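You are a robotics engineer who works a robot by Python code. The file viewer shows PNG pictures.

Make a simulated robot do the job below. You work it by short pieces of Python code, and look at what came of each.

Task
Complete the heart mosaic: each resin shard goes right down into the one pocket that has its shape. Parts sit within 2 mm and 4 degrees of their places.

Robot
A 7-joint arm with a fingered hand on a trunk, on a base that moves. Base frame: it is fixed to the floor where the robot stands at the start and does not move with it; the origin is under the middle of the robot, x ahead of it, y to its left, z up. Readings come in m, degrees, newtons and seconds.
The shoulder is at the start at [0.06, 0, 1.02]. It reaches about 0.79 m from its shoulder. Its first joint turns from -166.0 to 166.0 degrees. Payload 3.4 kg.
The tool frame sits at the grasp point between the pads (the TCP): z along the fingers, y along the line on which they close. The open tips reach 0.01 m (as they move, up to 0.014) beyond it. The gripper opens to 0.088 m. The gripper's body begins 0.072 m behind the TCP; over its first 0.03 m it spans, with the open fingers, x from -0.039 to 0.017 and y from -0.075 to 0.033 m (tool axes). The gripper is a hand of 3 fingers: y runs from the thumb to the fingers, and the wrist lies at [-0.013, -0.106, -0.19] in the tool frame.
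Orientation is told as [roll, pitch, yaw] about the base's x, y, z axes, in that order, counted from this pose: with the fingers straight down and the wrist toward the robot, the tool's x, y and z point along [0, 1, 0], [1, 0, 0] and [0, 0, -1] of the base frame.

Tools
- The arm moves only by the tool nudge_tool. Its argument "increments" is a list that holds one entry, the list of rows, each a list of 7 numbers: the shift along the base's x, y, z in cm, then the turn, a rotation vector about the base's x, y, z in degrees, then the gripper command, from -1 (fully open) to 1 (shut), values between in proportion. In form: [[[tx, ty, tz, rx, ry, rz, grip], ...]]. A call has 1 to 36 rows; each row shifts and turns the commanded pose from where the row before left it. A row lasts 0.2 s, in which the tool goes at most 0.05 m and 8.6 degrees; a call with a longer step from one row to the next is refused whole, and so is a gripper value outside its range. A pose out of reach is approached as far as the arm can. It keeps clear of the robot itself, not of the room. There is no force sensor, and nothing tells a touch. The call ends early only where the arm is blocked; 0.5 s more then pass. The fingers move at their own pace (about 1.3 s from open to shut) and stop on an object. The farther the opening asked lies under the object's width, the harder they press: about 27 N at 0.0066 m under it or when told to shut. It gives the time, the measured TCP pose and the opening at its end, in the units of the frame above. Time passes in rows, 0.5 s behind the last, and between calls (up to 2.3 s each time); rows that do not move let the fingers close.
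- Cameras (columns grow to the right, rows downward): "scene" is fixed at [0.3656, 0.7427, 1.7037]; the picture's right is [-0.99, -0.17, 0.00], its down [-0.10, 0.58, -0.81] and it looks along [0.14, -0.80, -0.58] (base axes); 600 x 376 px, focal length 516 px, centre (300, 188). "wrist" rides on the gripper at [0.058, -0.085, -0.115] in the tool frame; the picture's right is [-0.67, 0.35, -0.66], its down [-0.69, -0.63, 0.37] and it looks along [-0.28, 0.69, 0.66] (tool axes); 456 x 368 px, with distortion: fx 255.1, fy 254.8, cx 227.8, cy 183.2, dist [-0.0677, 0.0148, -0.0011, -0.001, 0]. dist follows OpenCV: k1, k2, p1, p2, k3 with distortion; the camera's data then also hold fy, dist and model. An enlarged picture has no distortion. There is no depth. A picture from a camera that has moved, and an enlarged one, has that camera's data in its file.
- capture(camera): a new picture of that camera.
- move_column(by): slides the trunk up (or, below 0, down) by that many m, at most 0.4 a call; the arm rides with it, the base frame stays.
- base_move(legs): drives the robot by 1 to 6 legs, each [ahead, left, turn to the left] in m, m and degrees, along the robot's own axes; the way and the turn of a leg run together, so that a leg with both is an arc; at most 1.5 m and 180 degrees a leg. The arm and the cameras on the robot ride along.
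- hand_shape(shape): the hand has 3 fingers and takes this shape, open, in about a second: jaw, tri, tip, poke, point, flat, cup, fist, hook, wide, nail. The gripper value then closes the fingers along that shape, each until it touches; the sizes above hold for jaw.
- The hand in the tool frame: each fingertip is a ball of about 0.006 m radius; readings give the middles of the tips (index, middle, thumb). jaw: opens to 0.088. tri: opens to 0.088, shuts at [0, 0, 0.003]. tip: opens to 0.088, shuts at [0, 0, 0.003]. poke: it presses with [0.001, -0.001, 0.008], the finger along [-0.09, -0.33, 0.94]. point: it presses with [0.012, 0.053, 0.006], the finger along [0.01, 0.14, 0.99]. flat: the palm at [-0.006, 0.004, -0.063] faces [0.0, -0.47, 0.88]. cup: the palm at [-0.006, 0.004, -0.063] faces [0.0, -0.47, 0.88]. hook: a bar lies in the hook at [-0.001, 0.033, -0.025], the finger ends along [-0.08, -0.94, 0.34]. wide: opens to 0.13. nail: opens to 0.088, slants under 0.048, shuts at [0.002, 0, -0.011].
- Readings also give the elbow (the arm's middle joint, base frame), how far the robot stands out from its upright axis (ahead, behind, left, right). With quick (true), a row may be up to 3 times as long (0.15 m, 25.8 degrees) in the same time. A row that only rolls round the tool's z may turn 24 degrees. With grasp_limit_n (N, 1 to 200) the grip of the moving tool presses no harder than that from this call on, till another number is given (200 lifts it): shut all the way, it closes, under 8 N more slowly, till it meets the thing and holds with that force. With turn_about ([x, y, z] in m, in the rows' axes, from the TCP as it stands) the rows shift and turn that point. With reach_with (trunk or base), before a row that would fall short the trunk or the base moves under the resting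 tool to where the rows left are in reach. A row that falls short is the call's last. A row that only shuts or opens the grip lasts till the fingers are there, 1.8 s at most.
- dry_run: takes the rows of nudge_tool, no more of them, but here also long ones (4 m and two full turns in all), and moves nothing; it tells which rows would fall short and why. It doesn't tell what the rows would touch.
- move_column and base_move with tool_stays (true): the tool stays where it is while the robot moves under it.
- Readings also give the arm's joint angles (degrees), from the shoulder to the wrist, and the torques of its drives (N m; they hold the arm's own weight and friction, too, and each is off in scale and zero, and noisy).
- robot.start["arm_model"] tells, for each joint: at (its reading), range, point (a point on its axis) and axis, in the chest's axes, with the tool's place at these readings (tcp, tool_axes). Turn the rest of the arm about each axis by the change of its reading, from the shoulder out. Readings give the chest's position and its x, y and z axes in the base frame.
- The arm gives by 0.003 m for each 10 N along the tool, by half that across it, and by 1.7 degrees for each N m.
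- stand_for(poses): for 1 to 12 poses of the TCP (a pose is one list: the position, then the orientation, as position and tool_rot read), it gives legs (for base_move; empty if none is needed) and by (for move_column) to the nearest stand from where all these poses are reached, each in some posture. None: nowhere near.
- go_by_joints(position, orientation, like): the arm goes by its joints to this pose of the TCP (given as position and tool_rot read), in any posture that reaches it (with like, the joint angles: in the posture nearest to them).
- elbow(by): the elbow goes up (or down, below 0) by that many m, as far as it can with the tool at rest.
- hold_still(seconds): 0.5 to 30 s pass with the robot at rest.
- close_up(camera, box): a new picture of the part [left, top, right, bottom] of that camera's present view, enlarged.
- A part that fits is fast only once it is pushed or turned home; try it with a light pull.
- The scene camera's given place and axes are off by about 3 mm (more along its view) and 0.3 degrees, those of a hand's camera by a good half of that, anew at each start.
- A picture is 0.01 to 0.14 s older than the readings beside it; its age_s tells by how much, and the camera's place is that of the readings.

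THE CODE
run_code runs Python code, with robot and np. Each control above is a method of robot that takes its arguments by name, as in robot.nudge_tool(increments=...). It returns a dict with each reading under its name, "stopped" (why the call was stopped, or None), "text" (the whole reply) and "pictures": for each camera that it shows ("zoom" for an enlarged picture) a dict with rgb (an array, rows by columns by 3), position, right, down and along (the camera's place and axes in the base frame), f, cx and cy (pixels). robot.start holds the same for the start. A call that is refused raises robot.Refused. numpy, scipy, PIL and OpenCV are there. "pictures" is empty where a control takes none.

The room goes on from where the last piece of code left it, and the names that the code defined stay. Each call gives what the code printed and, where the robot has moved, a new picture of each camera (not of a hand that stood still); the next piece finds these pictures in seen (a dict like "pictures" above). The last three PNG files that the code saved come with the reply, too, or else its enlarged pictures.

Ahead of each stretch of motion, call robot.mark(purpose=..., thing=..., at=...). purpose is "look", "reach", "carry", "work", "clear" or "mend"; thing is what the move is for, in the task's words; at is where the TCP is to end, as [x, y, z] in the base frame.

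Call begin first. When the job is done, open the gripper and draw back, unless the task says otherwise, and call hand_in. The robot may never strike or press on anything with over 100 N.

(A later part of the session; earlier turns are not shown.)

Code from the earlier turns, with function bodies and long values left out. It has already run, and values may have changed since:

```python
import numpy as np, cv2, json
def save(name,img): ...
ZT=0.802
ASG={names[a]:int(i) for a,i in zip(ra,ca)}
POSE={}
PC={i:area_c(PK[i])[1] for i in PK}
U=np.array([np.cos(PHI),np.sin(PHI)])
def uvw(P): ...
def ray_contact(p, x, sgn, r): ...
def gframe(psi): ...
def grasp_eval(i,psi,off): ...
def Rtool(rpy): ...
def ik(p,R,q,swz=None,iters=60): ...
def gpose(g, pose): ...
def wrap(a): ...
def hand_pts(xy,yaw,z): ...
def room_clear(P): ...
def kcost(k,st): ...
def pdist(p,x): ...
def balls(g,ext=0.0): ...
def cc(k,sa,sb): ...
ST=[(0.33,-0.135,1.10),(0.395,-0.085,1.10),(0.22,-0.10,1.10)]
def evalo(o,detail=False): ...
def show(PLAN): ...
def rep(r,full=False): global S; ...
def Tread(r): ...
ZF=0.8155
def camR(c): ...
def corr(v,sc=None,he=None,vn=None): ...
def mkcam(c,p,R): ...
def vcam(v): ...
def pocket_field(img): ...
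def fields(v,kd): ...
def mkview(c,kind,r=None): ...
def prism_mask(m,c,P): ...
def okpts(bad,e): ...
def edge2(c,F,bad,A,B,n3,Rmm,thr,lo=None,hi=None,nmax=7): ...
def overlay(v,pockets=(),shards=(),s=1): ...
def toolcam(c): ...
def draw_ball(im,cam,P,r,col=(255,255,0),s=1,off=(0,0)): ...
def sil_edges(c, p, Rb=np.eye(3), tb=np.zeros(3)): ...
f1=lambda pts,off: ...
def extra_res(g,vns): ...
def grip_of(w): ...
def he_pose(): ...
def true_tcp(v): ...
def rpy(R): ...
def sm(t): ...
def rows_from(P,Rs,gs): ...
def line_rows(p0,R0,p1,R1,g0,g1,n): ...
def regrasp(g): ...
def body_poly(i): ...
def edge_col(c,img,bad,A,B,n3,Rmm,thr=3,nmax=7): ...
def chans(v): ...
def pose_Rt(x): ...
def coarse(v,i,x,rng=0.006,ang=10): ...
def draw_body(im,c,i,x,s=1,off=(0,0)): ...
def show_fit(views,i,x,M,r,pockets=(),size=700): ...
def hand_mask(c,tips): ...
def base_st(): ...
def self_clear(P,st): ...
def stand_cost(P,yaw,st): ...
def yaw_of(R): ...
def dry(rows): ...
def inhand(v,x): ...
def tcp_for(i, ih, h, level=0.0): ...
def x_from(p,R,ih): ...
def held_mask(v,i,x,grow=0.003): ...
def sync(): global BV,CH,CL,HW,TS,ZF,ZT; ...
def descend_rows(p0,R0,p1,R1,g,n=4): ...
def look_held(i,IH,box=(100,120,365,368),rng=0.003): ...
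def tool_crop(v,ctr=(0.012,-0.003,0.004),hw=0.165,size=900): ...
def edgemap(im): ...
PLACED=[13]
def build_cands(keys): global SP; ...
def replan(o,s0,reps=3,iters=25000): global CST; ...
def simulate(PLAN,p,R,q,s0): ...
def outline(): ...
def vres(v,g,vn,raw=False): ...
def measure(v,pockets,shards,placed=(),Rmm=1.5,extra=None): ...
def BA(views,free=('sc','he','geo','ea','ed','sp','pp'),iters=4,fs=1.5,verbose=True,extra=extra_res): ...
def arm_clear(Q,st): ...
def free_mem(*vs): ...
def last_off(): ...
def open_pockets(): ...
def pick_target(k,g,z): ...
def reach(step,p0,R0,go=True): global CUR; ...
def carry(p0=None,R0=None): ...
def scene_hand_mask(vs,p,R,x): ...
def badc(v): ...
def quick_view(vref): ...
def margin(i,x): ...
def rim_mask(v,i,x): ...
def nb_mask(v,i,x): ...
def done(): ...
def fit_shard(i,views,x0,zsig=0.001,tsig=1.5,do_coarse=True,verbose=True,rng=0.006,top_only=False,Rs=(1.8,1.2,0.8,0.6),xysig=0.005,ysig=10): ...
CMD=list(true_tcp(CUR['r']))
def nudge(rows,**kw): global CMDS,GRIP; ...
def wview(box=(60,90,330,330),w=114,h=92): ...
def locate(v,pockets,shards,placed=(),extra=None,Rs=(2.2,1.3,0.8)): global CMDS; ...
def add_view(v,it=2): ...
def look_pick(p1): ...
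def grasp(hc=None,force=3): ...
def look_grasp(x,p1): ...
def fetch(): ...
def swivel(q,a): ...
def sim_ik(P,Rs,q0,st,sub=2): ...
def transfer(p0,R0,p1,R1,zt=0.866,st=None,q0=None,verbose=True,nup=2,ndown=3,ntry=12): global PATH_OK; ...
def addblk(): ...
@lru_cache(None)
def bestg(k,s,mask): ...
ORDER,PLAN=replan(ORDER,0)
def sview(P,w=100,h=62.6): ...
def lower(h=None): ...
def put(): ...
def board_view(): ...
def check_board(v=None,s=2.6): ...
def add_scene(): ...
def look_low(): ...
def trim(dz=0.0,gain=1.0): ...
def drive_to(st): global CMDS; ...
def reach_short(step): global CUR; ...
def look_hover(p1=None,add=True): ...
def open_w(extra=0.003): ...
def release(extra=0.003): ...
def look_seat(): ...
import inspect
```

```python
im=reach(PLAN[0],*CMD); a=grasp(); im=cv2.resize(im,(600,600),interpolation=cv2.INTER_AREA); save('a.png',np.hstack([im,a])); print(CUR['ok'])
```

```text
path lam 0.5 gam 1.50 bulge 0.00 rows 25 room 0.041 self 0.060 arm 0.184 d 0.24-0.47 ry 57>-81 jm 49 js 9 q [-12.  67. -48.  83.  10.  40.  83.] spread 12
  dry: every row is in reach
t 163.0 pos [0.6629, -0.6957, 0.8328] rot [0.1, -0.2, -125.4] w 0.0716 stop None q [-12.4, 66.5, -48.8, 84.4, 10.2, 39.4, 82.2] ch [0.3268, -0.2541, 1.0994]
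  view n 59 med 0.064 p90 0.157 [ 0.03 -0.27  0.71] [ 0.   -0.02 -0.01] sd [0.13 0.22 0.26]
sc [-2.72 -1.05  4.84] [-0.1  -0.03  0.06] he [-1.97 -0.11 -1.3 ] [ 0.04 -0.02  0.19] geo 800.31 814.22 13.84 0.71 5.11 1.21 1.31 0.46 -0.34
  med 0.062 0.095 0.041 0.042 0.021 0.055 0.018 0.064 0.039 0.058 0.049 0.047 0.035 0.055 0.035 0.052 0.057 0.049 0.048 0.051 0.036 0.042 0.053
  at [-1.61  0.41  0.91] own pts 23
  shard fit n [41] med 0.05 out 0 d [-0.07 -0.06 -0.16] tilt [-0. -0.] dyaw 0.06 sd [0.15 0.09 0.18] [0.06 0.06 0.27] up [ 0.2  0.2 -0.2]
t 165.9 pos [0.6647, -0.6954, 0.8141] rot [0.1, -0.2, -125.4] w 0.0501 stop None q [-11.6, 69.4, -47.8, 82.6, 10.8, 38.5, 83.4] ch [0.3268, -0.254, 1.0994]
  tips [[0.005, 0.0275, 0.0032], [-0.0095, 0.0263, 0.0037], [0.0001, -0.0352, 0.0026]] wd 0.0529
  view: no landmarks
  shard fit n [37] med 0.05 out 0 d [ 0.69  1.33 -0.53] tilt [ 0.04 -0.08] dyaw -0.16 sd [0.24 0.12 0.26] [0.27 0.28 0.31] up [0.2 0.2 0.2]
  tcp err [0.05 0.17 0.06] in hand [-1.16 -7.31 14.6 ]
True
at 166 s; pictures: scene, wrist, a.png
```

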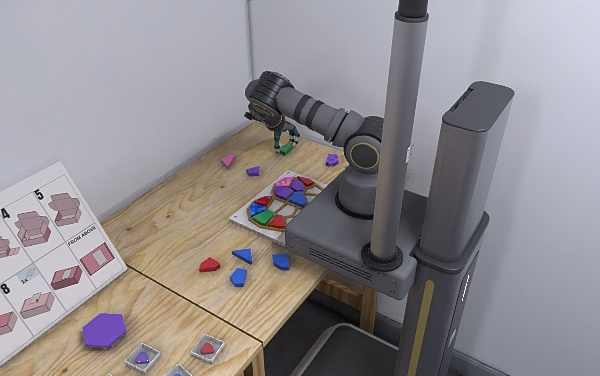

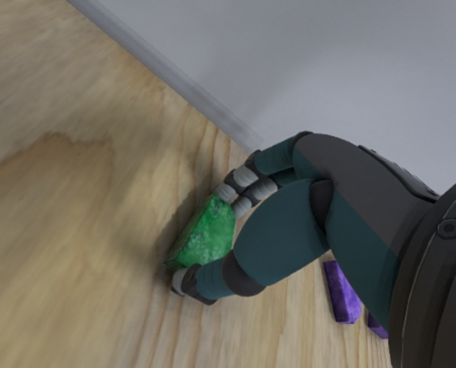

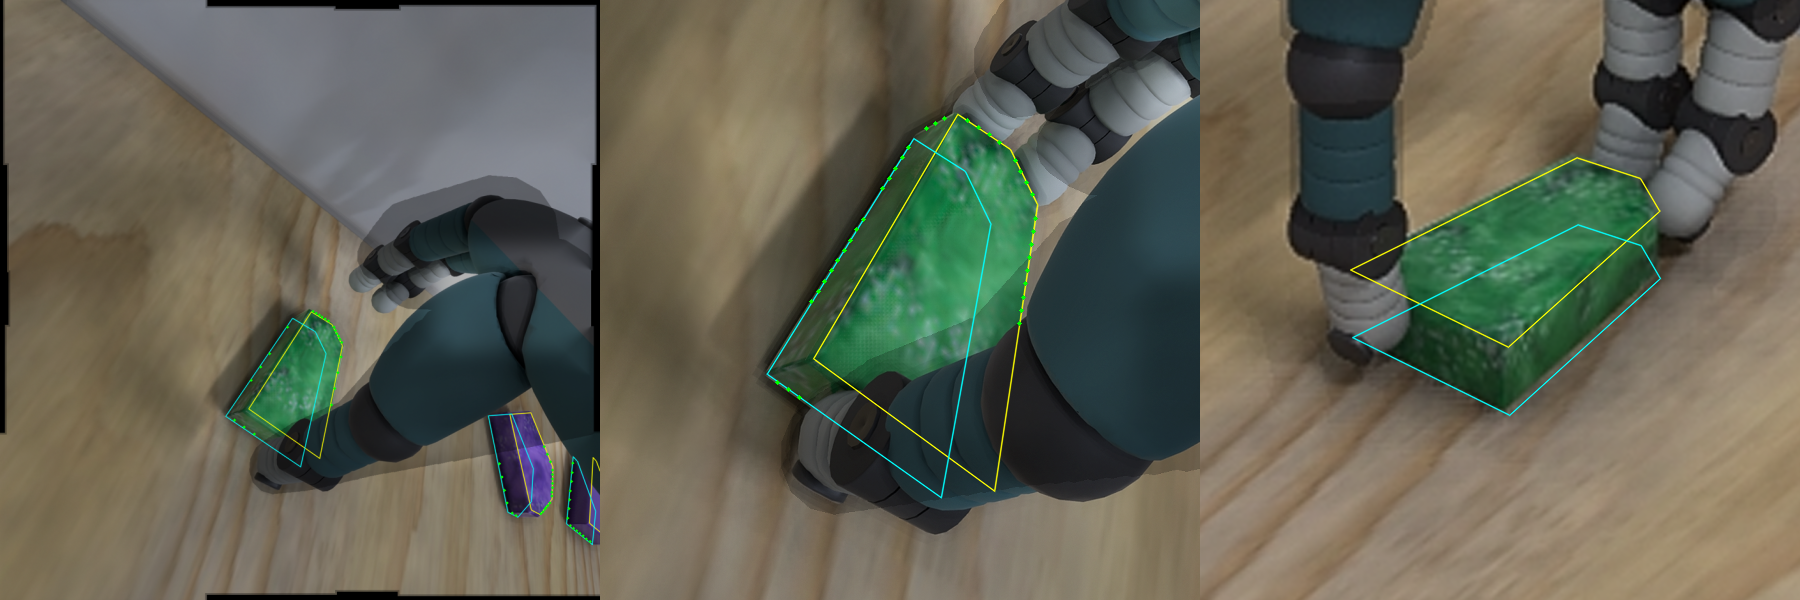

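```python
save('b.png',carry())
```

```text
path lam 0.0 gam 0.65 bulge 0.00 rows 29 room 0.041 self 0.068 arm 0.163 d 0.29-0.47 ry -81>106 jm 28 js 14 q [  18.   27.   -1.  133. -125.  -46.   26.] spread 36
  dry: every row is in reach
t 172.1 pos [0.6309, -0.37, 0.843] rot [-0.3, 0.0, 63.1] w 0.0471 stop None q [18.5, 27.9, -0.4, 133.0, -124.9, -45.3, 25.9] ch [0.3272, -0.2513, 1.1014]
  view n 218 med 0.070 p90 0.263 [-0.11  0.88  0.11] [ 0.04 -0.04 -0.05] sd [0.08 0.06 0.08]
sc [-2.77 -0.99  4.96] [-0.09 -0.03  0.06] he [-1.94 -0.09 -1.28] [ 0.03 -0.02  0.19] geo 800.30 814.20 13.83 0.70 5.10 1.21 1.34 0.46 -0.33
  med 0.062 0.098 0.045 0.044 0.023 0.057 0.017 0.066 0.043 0.058 0.048 0.050 0.037 0.053 0.036 0.053 0.059 0.050 0.050 0.053 0.036 0.037 0.053 0.046
  shard fit n [42, 33] med 0.07 out 2 d [-0.97 -0.11  0.24] tilt [-0.56  0.77] dyaw -0.44 sd [0.08 0.09 0.07] [0.31 0.48 0.27] up [ 0.2  0.2  0.2  0.2  0.7  1.   0.3 -0.1]
  shard rel pocket [ 0.44  0.75 14.68] [-0.56  0.77 -0.71] in hand [-0.34 -7.85 14.36] tips [[0.005, 0.0275, 0.0032], [-0.0095, 0.0263, 0.0037], [0.0005, -0.0348, 0.003]]
at 172 s; pictures: scene, wrist, b.png
```

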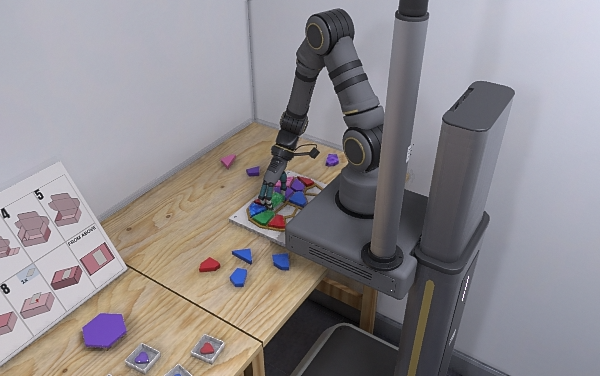

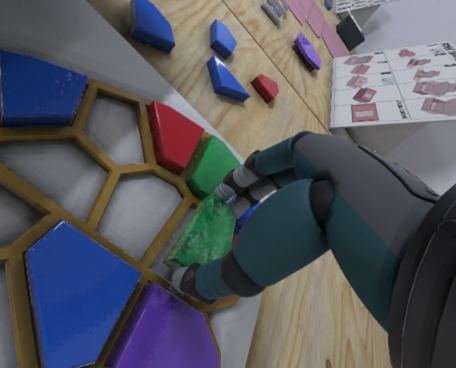

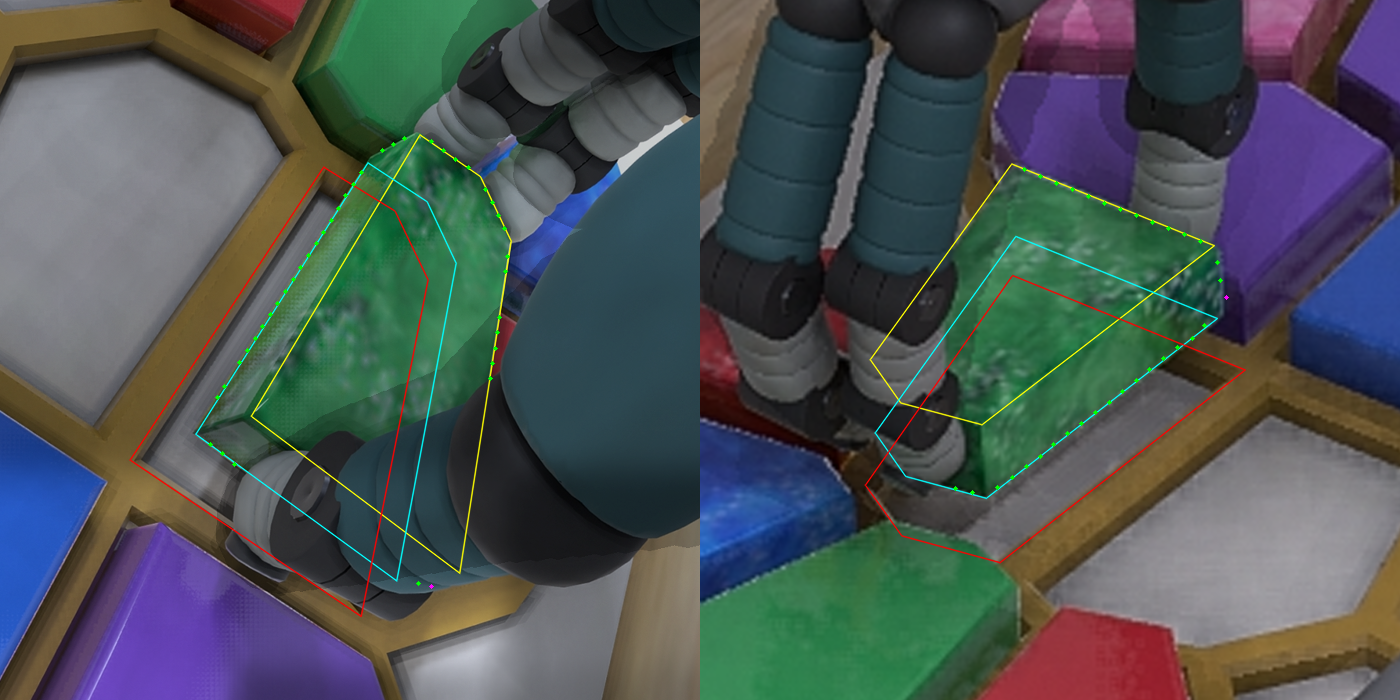

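```python
a=lower(0.0098); save('c.png',a); print(CUR['ok'],CUR['mg'])
```

```text
lower to 9.8
t 173.1 pos [0.6318, -0.3704, 0.8388] rot [0.0, -0.4, 63.8] w 0.0471 stop None q [18.8, 29.5, -0.5, 131.9, -125.3, -45.8, 25.1] ch [0.3272, -0.2513, 1.1014]
  view n 182 med 0.047 p90 0.129 [-0.31 -0.53 -0.02] [-0.04  0.02  0.01] sd [0.09 0.07 0.07]
  shard fit n [42, 32] med 0.08 out 4 d [-0.13 -0.11  0.17] tilt [-0.08  1.32] dyaw -0.21 sd [0.08 0.08 0.08] [0.31 0.47 0.27] up [ 0.3  0.4  0.3 -0.1  0.6  0.9  0.6 -0.2]
  shard rel pocket [-0.34 -0.84  9.98] [-0.08  1.32 -0.13] margin -0.27 tips [[0.005, 0.0275, 0.0032], [-0.0095, 0.0263, 0.0037], [0.0005, -0.0348, 0.003]]
True -0.00026545868545616025
at 173 s; pictures: scene, wrist, c.png
```

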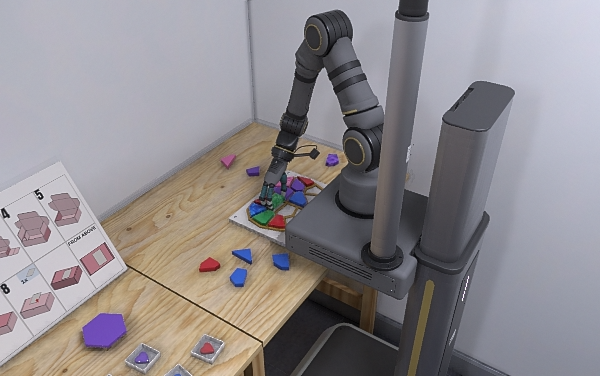

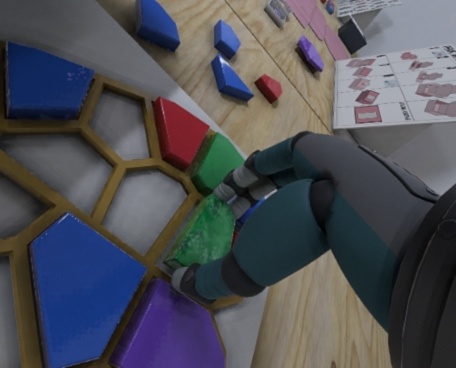

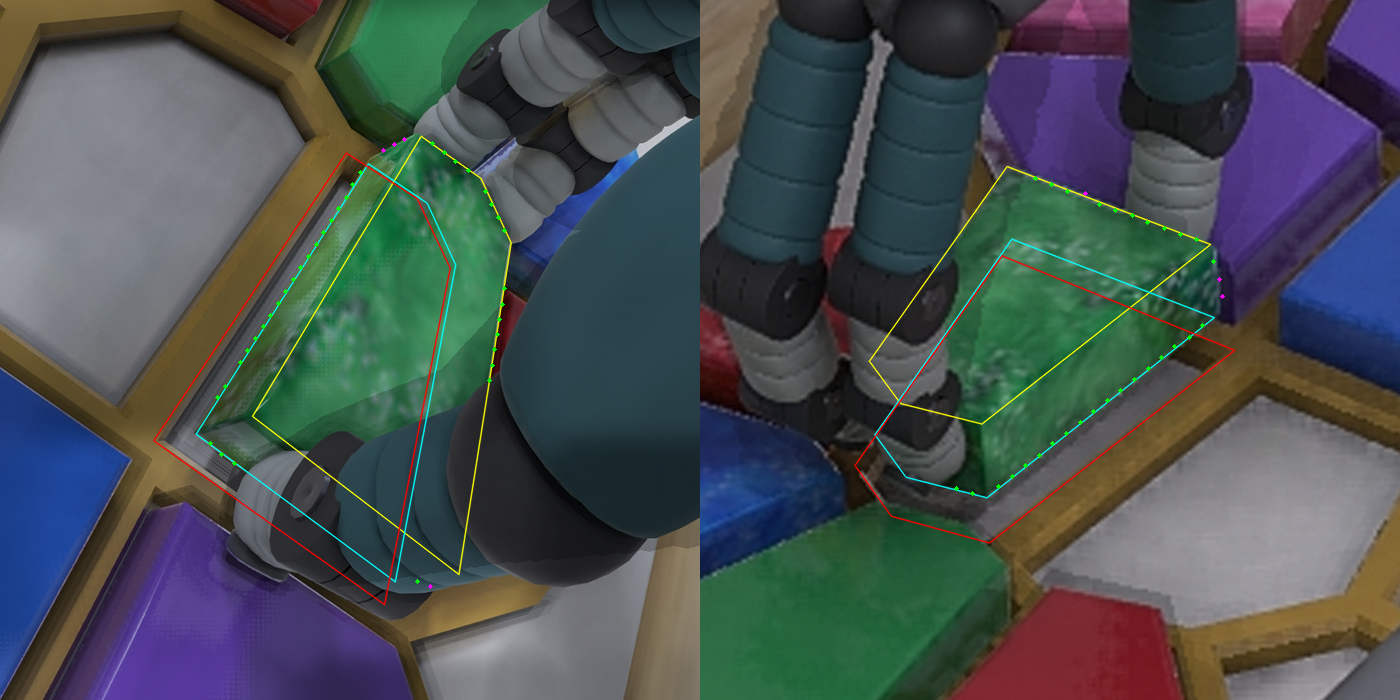

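```python
a=trim(0.0,0.8)
if CUR['ok'] and CUR['mg']>0.0:
    b=release(0.0025); a=np.vstack([a,b])
save('c.png',cv2.resize(a,None,fx=0.8,fy=0.8,interpolation=cv2.INTER_AREA))
```

```text
t 173.5 pos [0.6318, -0.3702, 0.8386] rot [0.0, -0.4, 63.8] w 0.0471 stop None q [18.8, 29.5, -0.5, 131.9, -125.3, -45.8, 25.1] ch [0.3272, -0.2513, 1.1014]
  view n 181 med 0.046 p90 0.136 [-0.24 -0.5  -0.58] [-0.02  0.02  0.01] sd [0.09 0.07 0.07]
  shard fit n [40, 32] med 0.06 out 2 d [ 0.04  0.06 -0.12] tilt [0.   1.33] dyaw 0.04 sd [0.08 0.08 0.07] [0.3  0.48 0.28] up [ 0.3  0.3  0.3 -0.1  0.6  0.8  0.  -0.1]
  shard rel pocket [-0.16 -0.71  9.27] [ 0.    1.33 -0.09] margin -0.05 tips [[0.005, 0.0275, 0.0032], [-0.0095, 0.0263, 0.0037], [0.0005, -0.0348, 0.003]]
at 174 s; pictures: scene, wrist, c.png
```

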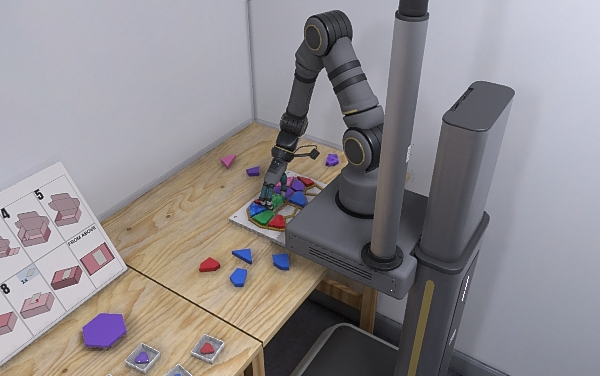

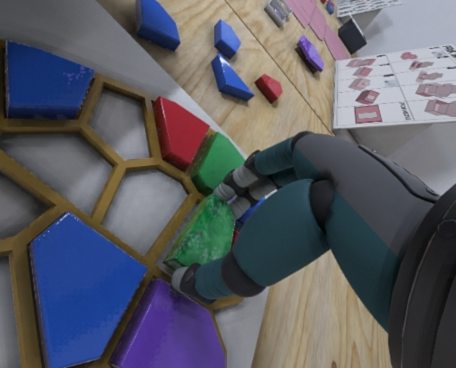

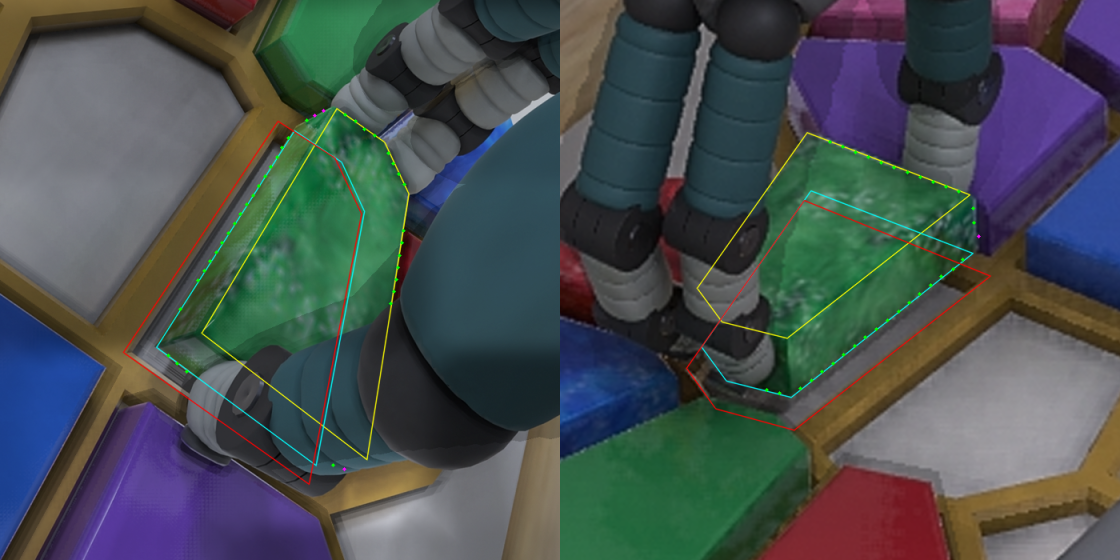

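```python
a=trim(0.0005,0.7)
if CUR['ok'] and CUR['mg']>-0.0002:
    b=release(0.0025); a=np.vstack([a,b])
save('c.png',cv2.resize(a,None,fx=0.8,fy=0.8,interpolation=cv2.INTER_AREA))
```

```text
t 174.2 pos [0.6309, -0.3698, 0.8386] rot [0.0, -0.4, 63.8] w 0.0471 stop None q [18.7, 29.5, -0.5, 132.1, -125.2, -45.7, 25.1] ch [0.3272, -0.2513, 1.1014]
  view n 183 med 0.047 p90 0.148 [-0.33 -0.04 -0.78] [-0.04 -0.05 -0.09] sd [0.09 0.07 0.07]
  shard fit n [41, 32] med 0.05 out 4 d [-0.06 -0.01  0.  ] tilt [0.1  1.61] dyaw -0.07 sd [0.08 0.08 0.08] [0.31 0.48 0.26] up [ 0.3  0.3  0.4  0.5  0.7  0.8 -0.1]
  shard rel pocket [-0.3  -0.38  9.01] [ 0.1   1.61 -0.16] margin 0.17 tips [[0.005, 0.0275, 0.0032], [-0.0095, 0.0263, 0.0037], [0.0005, -0.0348, 0.003]]
  open to 0.0622 (width 0.0529)
t 175.8 pos [0.6308, -0.3696, 0.8389] rot [0.0, -0.4, 63.8] w 0.0636 stop None q [18.7, 29.4, -0.5, 132.1, -125.2, -45.7, 25.1] ch [0.3272, -0.2513, 1.1014]
  tips [[0.0058, 0.0368, 0.0039], [-0.0095, 0.0382, 0.0029], [-0.0003, -0.0376, 0.002]]
  view n 177 med 0.050 p90 0.140 [-0.29  0.53  0.46] [-0.03 -0.06 -0.11] sd [0.09 0.07 0.07]
  shard fit n [18, 14] med 0.10 out 4 d [ 0.45 -0.17  0.2 ] tilt [-0.21  0.02] dyaw 1.07 sd [0.11 0.13 0.09] [0.43 0.44 0.45] up [-0.1 -0.5]
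  seat [ 0.45 -0.17  0.5 ] [-0.21  0.02  1.07] margin -0.26 True
at 176 s; pictures: scene, wrist, c.png
```

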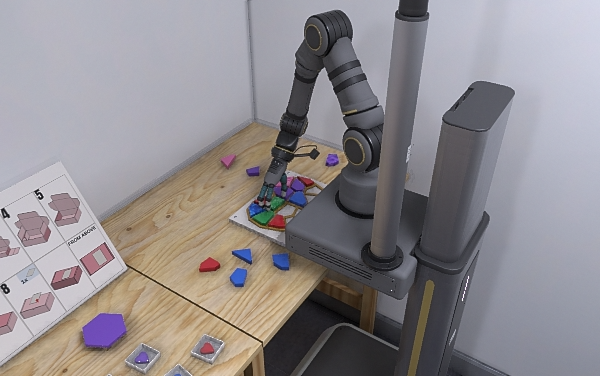

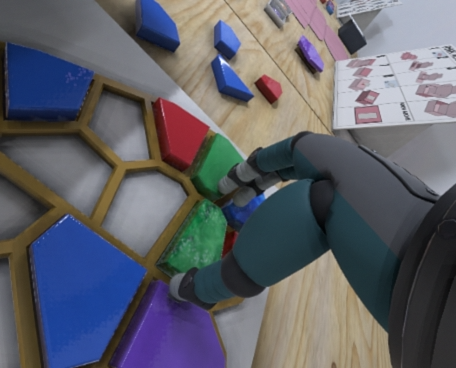

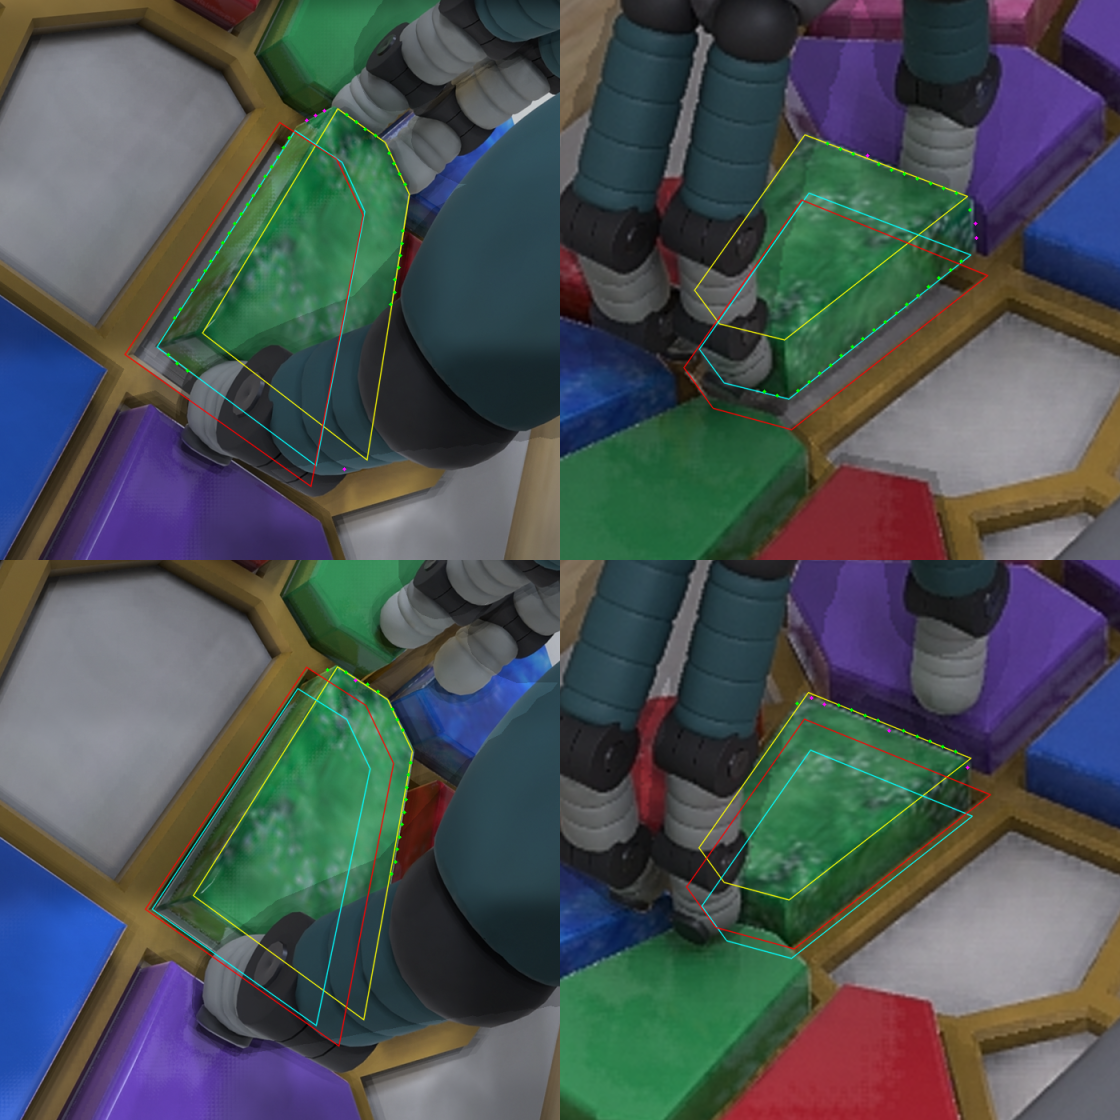

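```python
done()
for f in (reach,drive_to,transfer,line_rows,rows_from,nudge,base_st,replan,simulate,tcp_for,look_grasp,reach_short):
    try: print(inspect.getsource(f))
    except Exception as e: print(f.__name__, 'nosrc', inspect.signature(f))
print(ST, base_st(), PLAN[0])
```

```text
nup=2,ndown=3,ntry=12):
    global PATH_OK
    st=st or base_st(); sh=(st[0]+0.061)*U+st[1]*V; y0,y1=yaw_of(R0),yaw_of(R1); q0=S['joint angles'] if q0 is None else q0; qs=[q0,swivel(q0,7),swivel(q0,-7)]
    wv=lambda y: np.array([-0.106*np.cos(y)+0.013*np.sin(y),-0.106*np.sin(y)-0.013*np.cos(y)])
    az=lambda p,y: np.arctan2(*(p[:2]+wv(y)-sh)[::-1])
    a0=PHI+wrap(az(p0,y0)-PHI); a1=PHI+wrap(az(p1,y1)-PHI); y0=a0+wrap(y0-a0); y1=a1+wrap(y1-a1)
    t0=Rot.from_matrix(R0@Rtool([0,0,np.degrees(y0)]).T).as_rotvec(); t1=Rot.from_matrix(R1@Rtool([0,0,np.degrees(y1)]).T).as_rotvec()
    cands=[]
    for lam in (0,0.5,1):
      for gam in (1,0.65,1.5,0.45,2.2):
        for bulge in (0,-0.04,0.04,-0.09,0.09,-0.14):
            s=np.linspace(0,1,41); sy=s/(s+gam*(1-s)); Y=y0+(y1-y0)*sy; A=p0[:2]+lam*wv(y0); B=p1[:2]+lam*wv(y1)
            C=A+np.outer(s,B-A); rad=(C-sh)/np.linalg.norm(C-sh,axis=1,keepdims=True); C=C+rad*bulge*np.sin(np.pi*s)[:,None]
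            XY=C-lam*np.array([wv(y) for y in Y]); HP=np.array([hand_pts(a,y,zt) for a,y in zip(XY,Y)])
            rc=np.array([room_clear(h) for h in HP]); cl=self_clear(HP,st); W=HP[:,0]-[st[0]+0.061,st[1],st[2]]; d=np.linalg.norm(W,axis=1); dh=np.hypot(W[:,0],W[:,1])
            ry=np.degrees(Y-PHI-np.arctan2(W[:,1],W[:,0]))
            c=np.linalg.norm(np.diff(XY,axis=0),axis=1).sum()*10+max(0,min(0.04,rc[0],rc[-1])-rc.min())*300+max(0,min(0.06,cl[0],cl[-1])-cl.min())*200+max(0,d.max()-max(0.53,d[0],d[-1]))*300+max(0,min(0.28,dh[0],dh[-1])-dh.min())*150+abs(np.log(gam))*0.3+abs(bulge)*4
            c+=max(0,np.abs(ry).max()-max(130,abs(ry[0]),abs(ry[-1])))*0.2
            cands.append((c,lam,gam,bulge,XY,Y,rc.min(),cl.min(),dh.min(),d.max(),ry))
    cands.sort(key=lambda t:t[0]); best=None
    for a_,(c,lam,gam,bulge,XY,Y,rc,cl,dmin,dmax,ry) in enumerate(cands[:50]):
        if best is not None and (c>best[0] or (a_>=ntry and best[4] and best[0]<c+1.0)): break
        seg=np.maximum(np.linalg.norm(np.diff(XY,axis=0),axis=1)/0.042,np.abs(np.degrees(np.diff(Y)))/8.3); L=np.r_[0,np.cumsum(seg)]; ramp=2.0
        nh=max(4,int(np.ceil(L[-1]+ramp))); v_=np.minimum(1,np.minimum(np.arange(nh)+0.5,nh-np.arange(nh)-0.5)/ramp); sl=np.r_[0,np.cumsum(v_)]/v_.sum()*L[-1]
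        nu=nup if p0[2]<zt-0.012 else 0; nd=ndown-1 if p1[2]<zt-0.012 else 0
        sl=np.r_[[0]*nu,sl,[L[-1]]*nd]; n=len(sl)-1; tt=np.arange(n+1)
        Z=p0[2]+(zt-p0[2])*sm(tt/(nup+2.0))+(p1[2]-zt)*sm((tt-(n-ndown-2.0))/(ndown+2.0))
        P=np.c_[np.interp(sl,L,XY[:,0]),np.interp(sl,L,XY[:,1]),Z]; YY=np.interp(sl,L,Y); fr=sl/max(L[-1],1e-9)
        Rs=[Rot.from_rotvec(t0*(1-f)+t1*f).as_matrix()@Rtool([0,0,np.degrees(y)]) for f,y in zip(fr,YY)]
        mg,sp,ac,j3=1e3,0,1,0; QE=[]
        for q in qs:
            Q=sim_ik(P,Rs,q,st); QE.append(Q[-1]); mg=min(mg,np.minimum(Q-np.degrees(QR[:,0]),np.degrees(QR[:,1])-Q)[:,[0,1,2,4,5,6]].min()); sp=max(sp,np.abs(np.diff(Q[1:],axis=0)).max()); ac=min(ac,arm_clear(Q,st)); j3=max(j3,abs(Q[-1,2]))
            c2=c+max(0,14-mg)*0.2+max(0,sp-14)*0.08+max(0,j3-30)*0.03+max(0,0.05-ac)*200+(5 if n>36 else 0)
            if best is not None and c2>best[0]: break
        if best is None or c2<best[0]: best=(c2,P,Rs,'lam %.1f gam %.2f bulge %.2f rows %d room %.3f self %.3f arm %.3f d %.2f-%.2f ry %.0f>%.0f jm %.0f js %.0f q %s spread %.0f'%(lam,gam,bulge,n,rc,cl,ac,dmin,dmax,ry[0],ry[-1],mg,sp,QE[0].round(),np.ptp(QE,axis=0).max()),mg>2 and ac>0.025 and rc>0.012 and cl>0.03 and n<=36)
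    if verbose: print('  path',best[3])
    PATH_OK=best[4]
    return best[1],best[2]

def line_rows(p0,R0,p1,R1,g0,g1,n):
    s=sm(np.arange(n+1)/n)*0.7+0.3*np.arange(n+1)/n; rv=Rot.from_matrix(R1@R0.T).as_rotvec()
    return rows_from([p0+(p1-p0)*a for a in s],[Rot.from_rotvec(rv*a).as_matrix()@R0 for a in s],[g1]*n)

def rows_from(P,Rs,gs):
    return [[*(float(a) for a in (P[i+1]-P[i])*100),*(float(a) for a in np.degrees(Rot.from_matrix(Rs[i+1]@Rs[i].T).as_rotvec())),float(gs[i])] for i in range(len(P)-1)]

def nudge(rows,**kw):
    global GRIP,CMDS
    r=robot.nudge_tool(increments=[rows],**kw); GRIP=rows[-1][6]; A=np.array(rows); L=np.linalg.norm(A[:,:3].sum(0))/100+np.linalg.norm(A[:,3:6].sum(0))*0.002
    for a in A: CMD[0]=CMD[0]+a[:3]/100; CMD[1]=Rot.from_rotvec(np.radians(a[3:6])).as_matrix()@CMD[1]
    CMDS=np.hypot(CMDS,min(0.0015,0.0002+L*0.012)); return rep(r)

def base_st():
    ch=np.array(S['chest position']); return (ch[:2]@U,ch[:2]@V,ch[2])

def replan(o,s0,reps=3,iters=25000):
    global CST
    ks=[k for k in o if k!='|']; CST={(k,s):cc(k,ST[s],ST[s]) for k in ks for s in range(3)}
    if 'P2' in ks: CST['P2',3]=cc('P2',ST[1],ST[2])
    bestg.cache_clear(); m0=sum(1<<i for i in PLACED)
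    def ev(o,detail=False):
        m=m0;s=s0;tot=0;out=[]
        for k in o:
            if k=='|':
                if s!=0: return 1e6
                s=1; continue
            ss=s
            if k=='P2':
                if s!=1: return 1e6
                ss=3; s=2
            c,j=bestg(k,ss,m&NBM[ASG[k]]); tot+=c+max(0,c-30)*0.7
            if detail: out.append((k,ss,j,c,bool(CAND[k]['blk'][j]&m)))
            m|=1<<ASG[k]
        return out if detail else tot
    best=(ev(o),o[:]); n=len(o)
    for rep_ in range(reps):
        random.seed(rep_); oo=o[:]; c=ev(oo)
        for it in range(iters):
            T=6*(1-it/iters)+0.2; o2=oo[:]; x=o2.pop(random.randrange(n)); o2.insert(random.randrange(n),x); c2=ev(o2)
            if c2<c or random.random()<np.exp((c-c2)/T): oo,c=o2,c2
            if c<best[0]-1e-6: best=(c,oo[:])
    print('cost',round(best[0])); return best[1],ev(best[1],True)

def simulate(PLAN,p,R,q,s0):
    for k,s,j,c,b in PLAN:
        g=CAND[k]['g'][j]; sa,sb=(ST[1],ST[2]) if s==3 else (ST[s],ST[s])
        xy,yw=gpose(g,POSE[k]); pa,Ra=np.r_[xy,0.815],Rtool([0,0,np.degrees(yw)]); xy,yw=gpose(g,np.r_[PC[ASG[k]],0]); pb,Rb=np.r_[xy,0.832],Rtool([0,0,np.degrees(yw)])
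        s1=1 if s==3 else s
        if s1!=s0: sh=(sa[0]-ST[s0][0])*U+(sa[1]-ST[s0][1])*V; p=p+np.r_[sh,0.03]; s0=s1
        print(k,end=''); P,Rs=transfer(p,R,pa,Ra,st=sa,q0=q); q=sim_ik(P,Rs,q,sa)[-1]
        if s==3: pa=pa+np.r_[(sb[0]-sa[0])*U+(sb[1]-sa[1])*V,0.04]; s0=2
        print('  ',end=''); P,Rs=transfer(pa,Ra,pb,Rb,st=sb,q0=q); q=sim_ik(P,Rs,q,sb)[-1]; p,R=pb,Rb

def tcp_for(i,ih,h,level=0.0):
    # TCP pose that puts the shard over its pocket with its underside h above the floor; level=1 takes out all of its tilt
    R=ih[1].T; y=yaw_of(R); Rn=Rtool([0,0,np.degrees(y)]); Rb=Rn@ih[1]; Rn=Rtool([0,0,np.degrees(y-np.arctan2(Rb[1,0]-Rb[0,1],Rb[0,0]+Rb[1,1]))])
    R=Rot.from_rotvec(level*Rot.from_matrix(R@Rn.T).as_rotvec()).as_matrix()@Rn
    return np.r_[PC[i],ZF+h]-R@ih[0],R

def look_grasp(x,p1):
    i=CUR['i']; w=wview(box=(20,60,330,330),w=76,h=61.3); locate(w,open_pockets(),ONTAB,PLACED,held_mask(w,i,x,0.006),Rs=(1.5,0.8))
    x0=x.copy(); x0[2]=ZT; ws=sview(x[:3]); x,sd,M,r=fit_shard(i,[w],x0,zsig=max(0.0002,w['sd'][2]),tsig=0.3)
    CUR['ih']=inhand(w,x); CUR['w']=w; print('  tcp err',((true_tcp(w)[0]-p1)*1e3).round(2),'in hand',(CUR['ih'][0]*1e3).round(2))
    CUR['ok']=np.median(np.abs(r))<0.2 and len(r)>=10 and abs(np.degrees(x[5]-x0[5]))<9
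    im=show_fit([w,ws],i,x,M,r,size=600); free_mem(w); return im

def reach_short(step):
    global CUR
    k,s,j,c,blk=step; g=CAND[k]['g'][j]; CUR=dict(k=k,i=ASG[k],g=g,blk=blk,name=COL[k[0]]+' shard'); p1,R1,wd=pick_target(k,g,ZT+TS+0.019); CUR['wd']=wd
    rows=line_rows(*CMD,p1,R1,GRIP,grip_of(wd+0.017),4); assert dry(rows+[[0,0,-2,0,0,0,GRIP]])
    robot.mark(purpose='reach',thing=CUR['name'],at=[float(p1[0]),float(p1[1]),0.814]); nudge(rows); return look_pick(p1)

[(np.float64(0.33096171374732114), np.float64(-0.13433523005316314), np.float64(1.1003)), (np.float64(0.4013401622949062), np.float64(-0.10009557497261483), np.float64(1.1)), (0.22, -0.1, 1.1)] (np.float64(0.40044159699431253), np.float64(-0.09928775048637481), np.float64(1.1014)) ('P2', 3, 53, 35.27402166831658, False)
at 176 s; pictures: none, as the robot has not moved
```

```python
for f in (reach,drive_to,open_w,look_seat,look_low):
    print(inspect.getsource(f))
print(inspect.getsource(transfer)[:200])
simulate(PLAN[:4],*CMD,S['joint angles'],1)
for s in PLAN: print(s[0], (uvw(np.r_[POSE[s[0]][:2],ZT])).round(3), uvw(np.r_[PC[ASG[s[0]]],ZF]).round(3))
```

```text
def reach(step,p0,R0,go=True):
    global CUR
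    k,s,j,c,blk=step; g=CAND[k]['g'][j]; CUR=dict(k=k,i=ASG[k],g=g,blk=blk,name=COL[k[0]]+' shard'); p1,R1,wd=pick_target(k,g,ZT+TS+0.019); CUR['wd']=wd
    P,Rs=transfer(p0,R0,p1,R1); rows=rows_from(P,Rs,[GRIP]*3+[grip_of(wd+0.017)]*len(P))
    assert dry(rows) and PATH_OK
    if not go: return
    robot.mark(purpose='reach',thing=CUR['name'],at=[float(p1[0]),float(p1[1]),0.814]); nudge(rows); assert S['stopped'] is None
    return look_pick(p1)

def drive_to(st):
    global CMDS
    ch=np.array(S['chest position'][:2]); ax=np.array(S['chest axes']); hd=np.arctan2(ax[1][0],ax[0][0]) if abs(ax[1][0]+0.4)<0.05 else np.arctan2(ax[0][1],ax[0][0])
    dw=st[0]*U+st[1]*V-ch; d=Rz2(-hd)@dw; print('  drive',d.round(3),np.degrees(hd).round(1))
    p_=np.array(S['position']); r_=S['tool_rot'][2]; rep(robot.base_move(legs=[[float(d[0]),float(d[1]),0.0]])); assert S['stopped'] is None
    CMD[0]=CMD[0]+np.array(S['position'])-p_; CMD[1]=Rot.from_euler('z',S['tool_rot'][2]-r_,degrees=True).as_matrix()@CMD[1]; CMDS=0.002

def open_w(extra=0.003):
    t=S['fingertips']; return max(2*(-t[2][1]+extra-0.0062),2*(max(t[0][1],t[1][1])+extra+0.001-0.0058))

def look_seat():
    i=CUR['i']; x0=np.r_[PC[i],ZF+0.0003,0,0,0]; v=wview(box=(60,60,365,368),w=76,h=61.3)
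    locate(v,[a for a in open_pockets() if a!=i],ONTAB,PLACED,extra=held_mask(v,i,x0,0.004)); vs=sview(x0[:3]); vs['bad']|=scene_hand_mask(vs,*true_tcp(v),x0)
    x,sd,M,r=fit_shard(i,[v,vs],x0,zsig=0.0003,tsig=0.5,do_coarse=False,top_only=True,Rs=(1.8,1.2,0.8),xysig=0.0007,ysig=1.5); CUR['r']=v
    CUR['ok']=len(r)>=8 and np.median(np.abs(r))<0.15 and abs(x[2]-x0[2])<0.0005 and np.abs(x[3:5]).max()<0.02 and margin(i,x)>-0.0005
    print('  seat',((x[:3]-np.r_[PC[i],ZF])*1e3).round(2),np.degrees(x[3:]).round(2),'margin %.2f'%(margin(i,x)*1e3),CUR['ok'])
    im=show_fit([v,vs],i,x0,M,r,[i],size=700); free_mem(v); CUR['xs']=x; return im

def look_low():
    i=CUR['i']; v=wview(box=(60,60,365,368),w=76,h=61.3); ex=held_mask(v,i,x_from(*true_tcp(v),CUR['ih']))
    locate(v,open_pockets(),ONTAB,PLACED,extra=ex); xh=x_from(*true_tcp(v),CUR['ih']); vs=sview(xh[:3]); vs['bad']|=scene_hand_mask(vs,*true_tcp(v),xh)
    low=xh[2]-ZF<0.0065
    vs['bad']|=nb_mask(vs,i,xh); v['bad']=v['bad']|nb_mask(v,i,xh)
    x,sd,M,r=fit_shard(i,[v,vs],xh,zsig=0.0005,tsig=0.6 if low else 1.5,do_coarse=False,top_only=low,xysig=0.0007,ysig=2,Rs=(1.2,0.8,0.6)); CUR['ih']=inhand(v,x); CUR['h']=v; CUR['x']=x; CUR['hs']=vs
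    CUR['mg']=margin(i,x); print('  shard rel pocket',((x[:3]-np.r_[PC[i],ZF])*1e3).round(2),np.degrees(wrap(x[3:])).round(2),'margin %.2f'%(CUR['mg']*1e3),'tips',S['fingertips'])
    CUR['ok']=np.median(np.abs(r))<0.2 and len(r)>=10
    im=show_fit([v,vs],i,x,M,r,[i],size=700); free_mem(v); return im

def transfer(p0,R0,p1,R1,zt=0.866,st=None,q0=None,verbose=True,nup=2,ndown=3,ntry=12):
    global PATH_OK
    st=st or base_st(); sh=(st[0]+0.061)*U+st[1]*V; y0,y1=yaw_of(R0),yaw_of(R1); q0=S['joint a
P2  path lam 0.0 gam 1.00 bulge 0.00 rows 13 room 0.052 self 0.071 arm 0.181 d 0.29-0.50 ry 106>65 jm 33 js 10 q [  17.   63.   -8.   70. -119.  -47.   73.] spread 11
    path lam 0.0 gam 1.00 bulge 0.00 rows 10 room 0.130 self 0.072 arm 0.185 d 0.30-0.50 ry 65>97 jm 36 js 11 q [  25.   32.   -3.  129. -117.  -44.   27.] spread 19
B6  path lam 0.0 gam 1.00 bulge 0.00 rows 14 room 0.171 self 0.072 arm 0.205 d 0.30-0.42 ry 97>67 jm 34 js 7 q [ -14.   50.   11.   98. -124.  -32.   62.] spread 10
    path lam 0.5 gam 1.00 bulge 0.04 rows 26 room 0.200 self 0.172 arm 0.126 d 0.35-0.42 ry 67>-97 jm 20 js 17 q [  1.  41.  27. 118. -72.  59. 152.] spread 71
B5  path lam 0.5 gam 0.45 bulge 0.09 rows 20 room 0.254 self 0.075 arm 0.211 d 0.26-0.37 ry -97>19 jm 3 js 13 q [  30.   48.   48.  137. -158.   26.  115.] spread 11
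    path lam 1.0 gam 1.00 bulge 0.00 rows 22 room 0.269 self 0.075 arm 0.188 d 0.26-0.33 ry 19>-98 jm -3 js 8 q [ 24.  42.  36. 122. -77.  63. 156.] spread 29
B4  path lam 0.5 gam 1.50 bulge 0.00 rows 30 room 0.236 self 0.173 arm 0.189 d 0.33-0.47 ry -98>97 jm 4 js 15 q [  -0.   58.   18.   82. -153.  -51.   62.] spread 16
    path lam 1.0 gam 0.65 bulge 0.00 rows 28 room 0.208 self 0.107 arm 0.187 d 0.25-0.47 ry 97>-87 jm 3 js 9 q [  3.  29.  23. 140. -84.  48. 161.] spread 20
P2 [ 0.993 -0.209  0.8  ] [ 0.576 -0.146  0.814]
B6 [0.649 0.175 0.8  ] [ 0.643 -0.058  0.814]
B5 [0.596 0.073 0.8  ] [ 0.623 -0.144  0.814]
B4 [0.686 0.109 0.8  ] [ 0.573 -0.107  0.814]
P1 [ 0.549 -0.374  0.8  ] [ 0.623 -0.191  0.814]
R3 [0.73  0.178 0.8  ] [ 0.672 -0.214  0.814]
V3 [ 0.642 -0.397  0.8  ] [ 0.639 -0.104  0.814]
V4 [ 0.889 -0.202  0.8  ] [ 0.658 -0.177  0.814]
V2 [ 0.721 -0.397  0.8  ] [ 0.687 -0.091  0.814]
at 176 s; pictures: none, as the robot has not moved
```

```python
im=reach(PLAN[0],*CMD); a=grasp(); im=cv2.resize(im,(600,600),interpolation=cv2.INTER_AREA); save('a.png',np.hstack([im,a])); print(CUR['ok'])
```

```text
path lam 0.0 gam 1.00 bulge 0.00 rows 13 room 0.051 self 0.071 arm 0.187 d 0.29-0.50 ry 106>65 jm 33 js 10 q [  16.   61.   -8.   71. -120.  -48.   75.] spread 11
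  dry: every row is in reach
t 179.0 pos [0.832, -0.5804, 0.8344] rot [-0.1, 0.2, 20.4] w 0.05 stop None q [15.6, 60.6, -9.2, 70.6, -119.8, -47.9, 75.3] ch [0.3275, -0.2516, 1.1014]
  view n 21 med 0.107 p90 0.159 [ 0.   -0.45 -0.48] [0.01 0.15 0.02] sd [0.19 0.2  0.24]
  at [-0.27 -0.68  0.62] own pts 15
  shard fit n [52] med 0.02 out 0 d [ 0.18 -0.27 -0.03] tilt [ 0. -0.] dyaw 0.12 sd [0.14 0.06 0.17] [0.06 0.06 0.12] up [ 0.3  0.3 -0.1 -0.1]
t 181.9 pos [0.8339, -0.5798, 0.8119] rot [-0.1, 0.2, 20.4] w 0.0265 stop None q [15.9, 63.7, -8.6, 69.0, -118.7, -46.7, 73.9] ch [0.3275, -0.2516, 1.1014]
  tips [[0.0047, 0.013, 0.0034], [-0.0089, 0.0212, 0.0027], [-0.0006, -0.024, 0.003]] wd 0.0333
  view n 7 med 0.011 p90 0.028 [ 0.24 -0.18  0.03] [-0.    0.02 -0.03] sd [0.18 0.16 0.4 ]
  shard fit n [50] med 0.03 out 0 d [-0.58 -1.64  0.15] tilt [ 0.   -0.04] dyaw 1.37 sd [0.16 0.08 0.17] [0.28 0.26 0.2 ] up [0.1 0.1 0.2 0.2 0.2]
  tcp err [ 0.4   0.03 -0.16] in hand [ -7.18 -10.08  12.91]
True
at 182 s; pictures: scene, wrist, a.png
```

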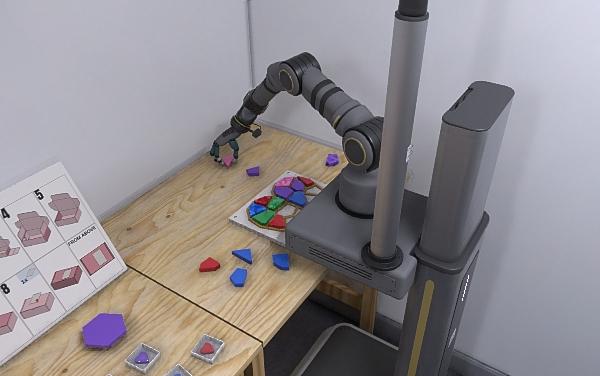

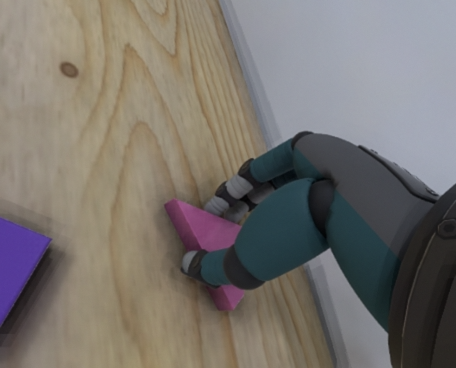

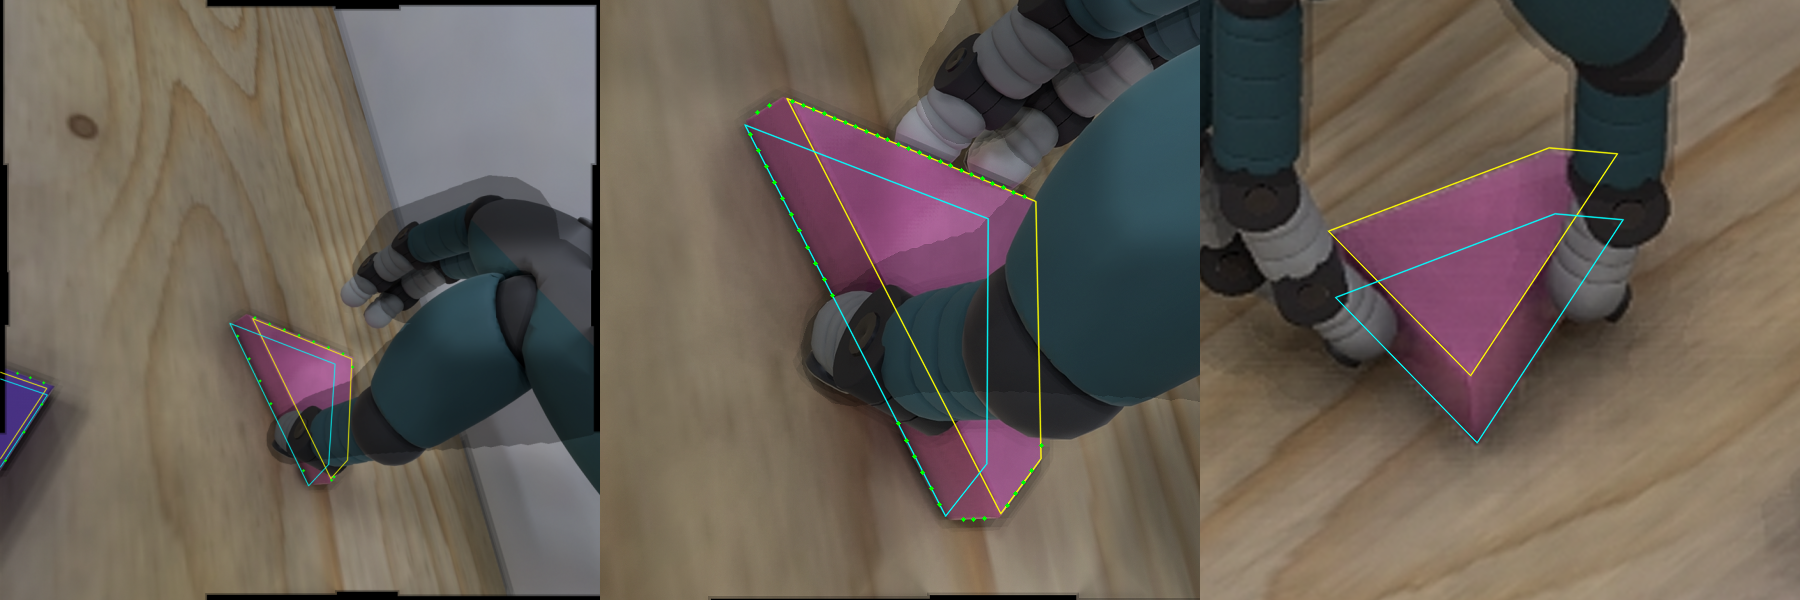

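```python
p0,R0=true_tcp(CUR['w']); CMD[0]=p0.copy(); CMD[1]=R0.copy()
P=[p0+np.r_[-U*a,b] for a,b in ((0,0),(0,0.006),(0,0.02),(0.008,0.038),(0.022,0.05),(0.035,0.054))]
rows=rows_from(P,[R0]*len(P),[1.0]*len(P)); assert dry(rows)
pt,Rt=tcp_for(CUR['i'],CUR['ih'],0.012)
robot.mark(purpose='carry',thing=CUR['name'],at=[float(a) for a in pt]); nudge(rows); print(S['fingertips'])
assert abs(S['opening']-0.0265)<0.005 if 'opening' in S else True
drive_to(ST[2]); print(S['fingertips'], base_st()); ST[2]=base_st()
v=wview(box=(20,60,330,330),w=76,h=61.3); xh=x_from(*true_tcp(v),CUR['ih'])
x,sd,M,r=fit_shard(CUR['i'],[v],xh,zsig=0.0007,tsig=1.5,rng=0.002,xysig=0.0015,ysig=3); ih=inhand(v,x); print(ih[0]*1e3,CUR['ih'][0]*1e3)
save('b.png',show_fit([v],CUR['i'],x,M,r,size=700))
```

```text
dry: every row is in reach
t 183.5 pos [0.8007, -0.5656, 0.867] rot [-0.2, 0.1, 20.4] w 0.0255 stop None q [17.1, 49.1, -7.8, 84.6, -120.3, -46.6, 71.8] ch [0.3279, -0.2531, 1.1003]
[[0.0047, 0.013, 0.0034], [-0.0089, 0.0205, 0.0032], [-0.001, -0.0222, 0.0014]]
  drive [-0.182  0.002] -23.3
t 185.3 pos [0.6354, -0.492, 0.8669] rot [-0.1, 0.1, 20.5] w 0.0255 stop None q [17.1, 49.1, -7.9, 84.6, -120.4, -46.7, 71.8] ch [0.1625, -0.179, 1.1012]
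[[0.0047, 0.013, 0.0034], [-0.0089, 0.0205, 0.0032], [-0.001, -0.0222, 0.0014]] (np.float64(0.22057142038154814), np.float64(-0.09897221080114546), np.float64(1.1012))
  shard fit n [47] med 0.05 out 0 d [ 1.34 -1.28  0.14] tilt [-0.77  0.83] dyaw 1.56 sd [0.24 0.11 0.22] [0.92 0.72 0.6 ] up [0.1 0.1 0.1 0.1 0.1]
[-8.84368292 -9.27297878 12.78019396] [ -7.1775899  -10.07919216  12.91307128]
at 185 s; pictures: scene, wrist, b.png
```

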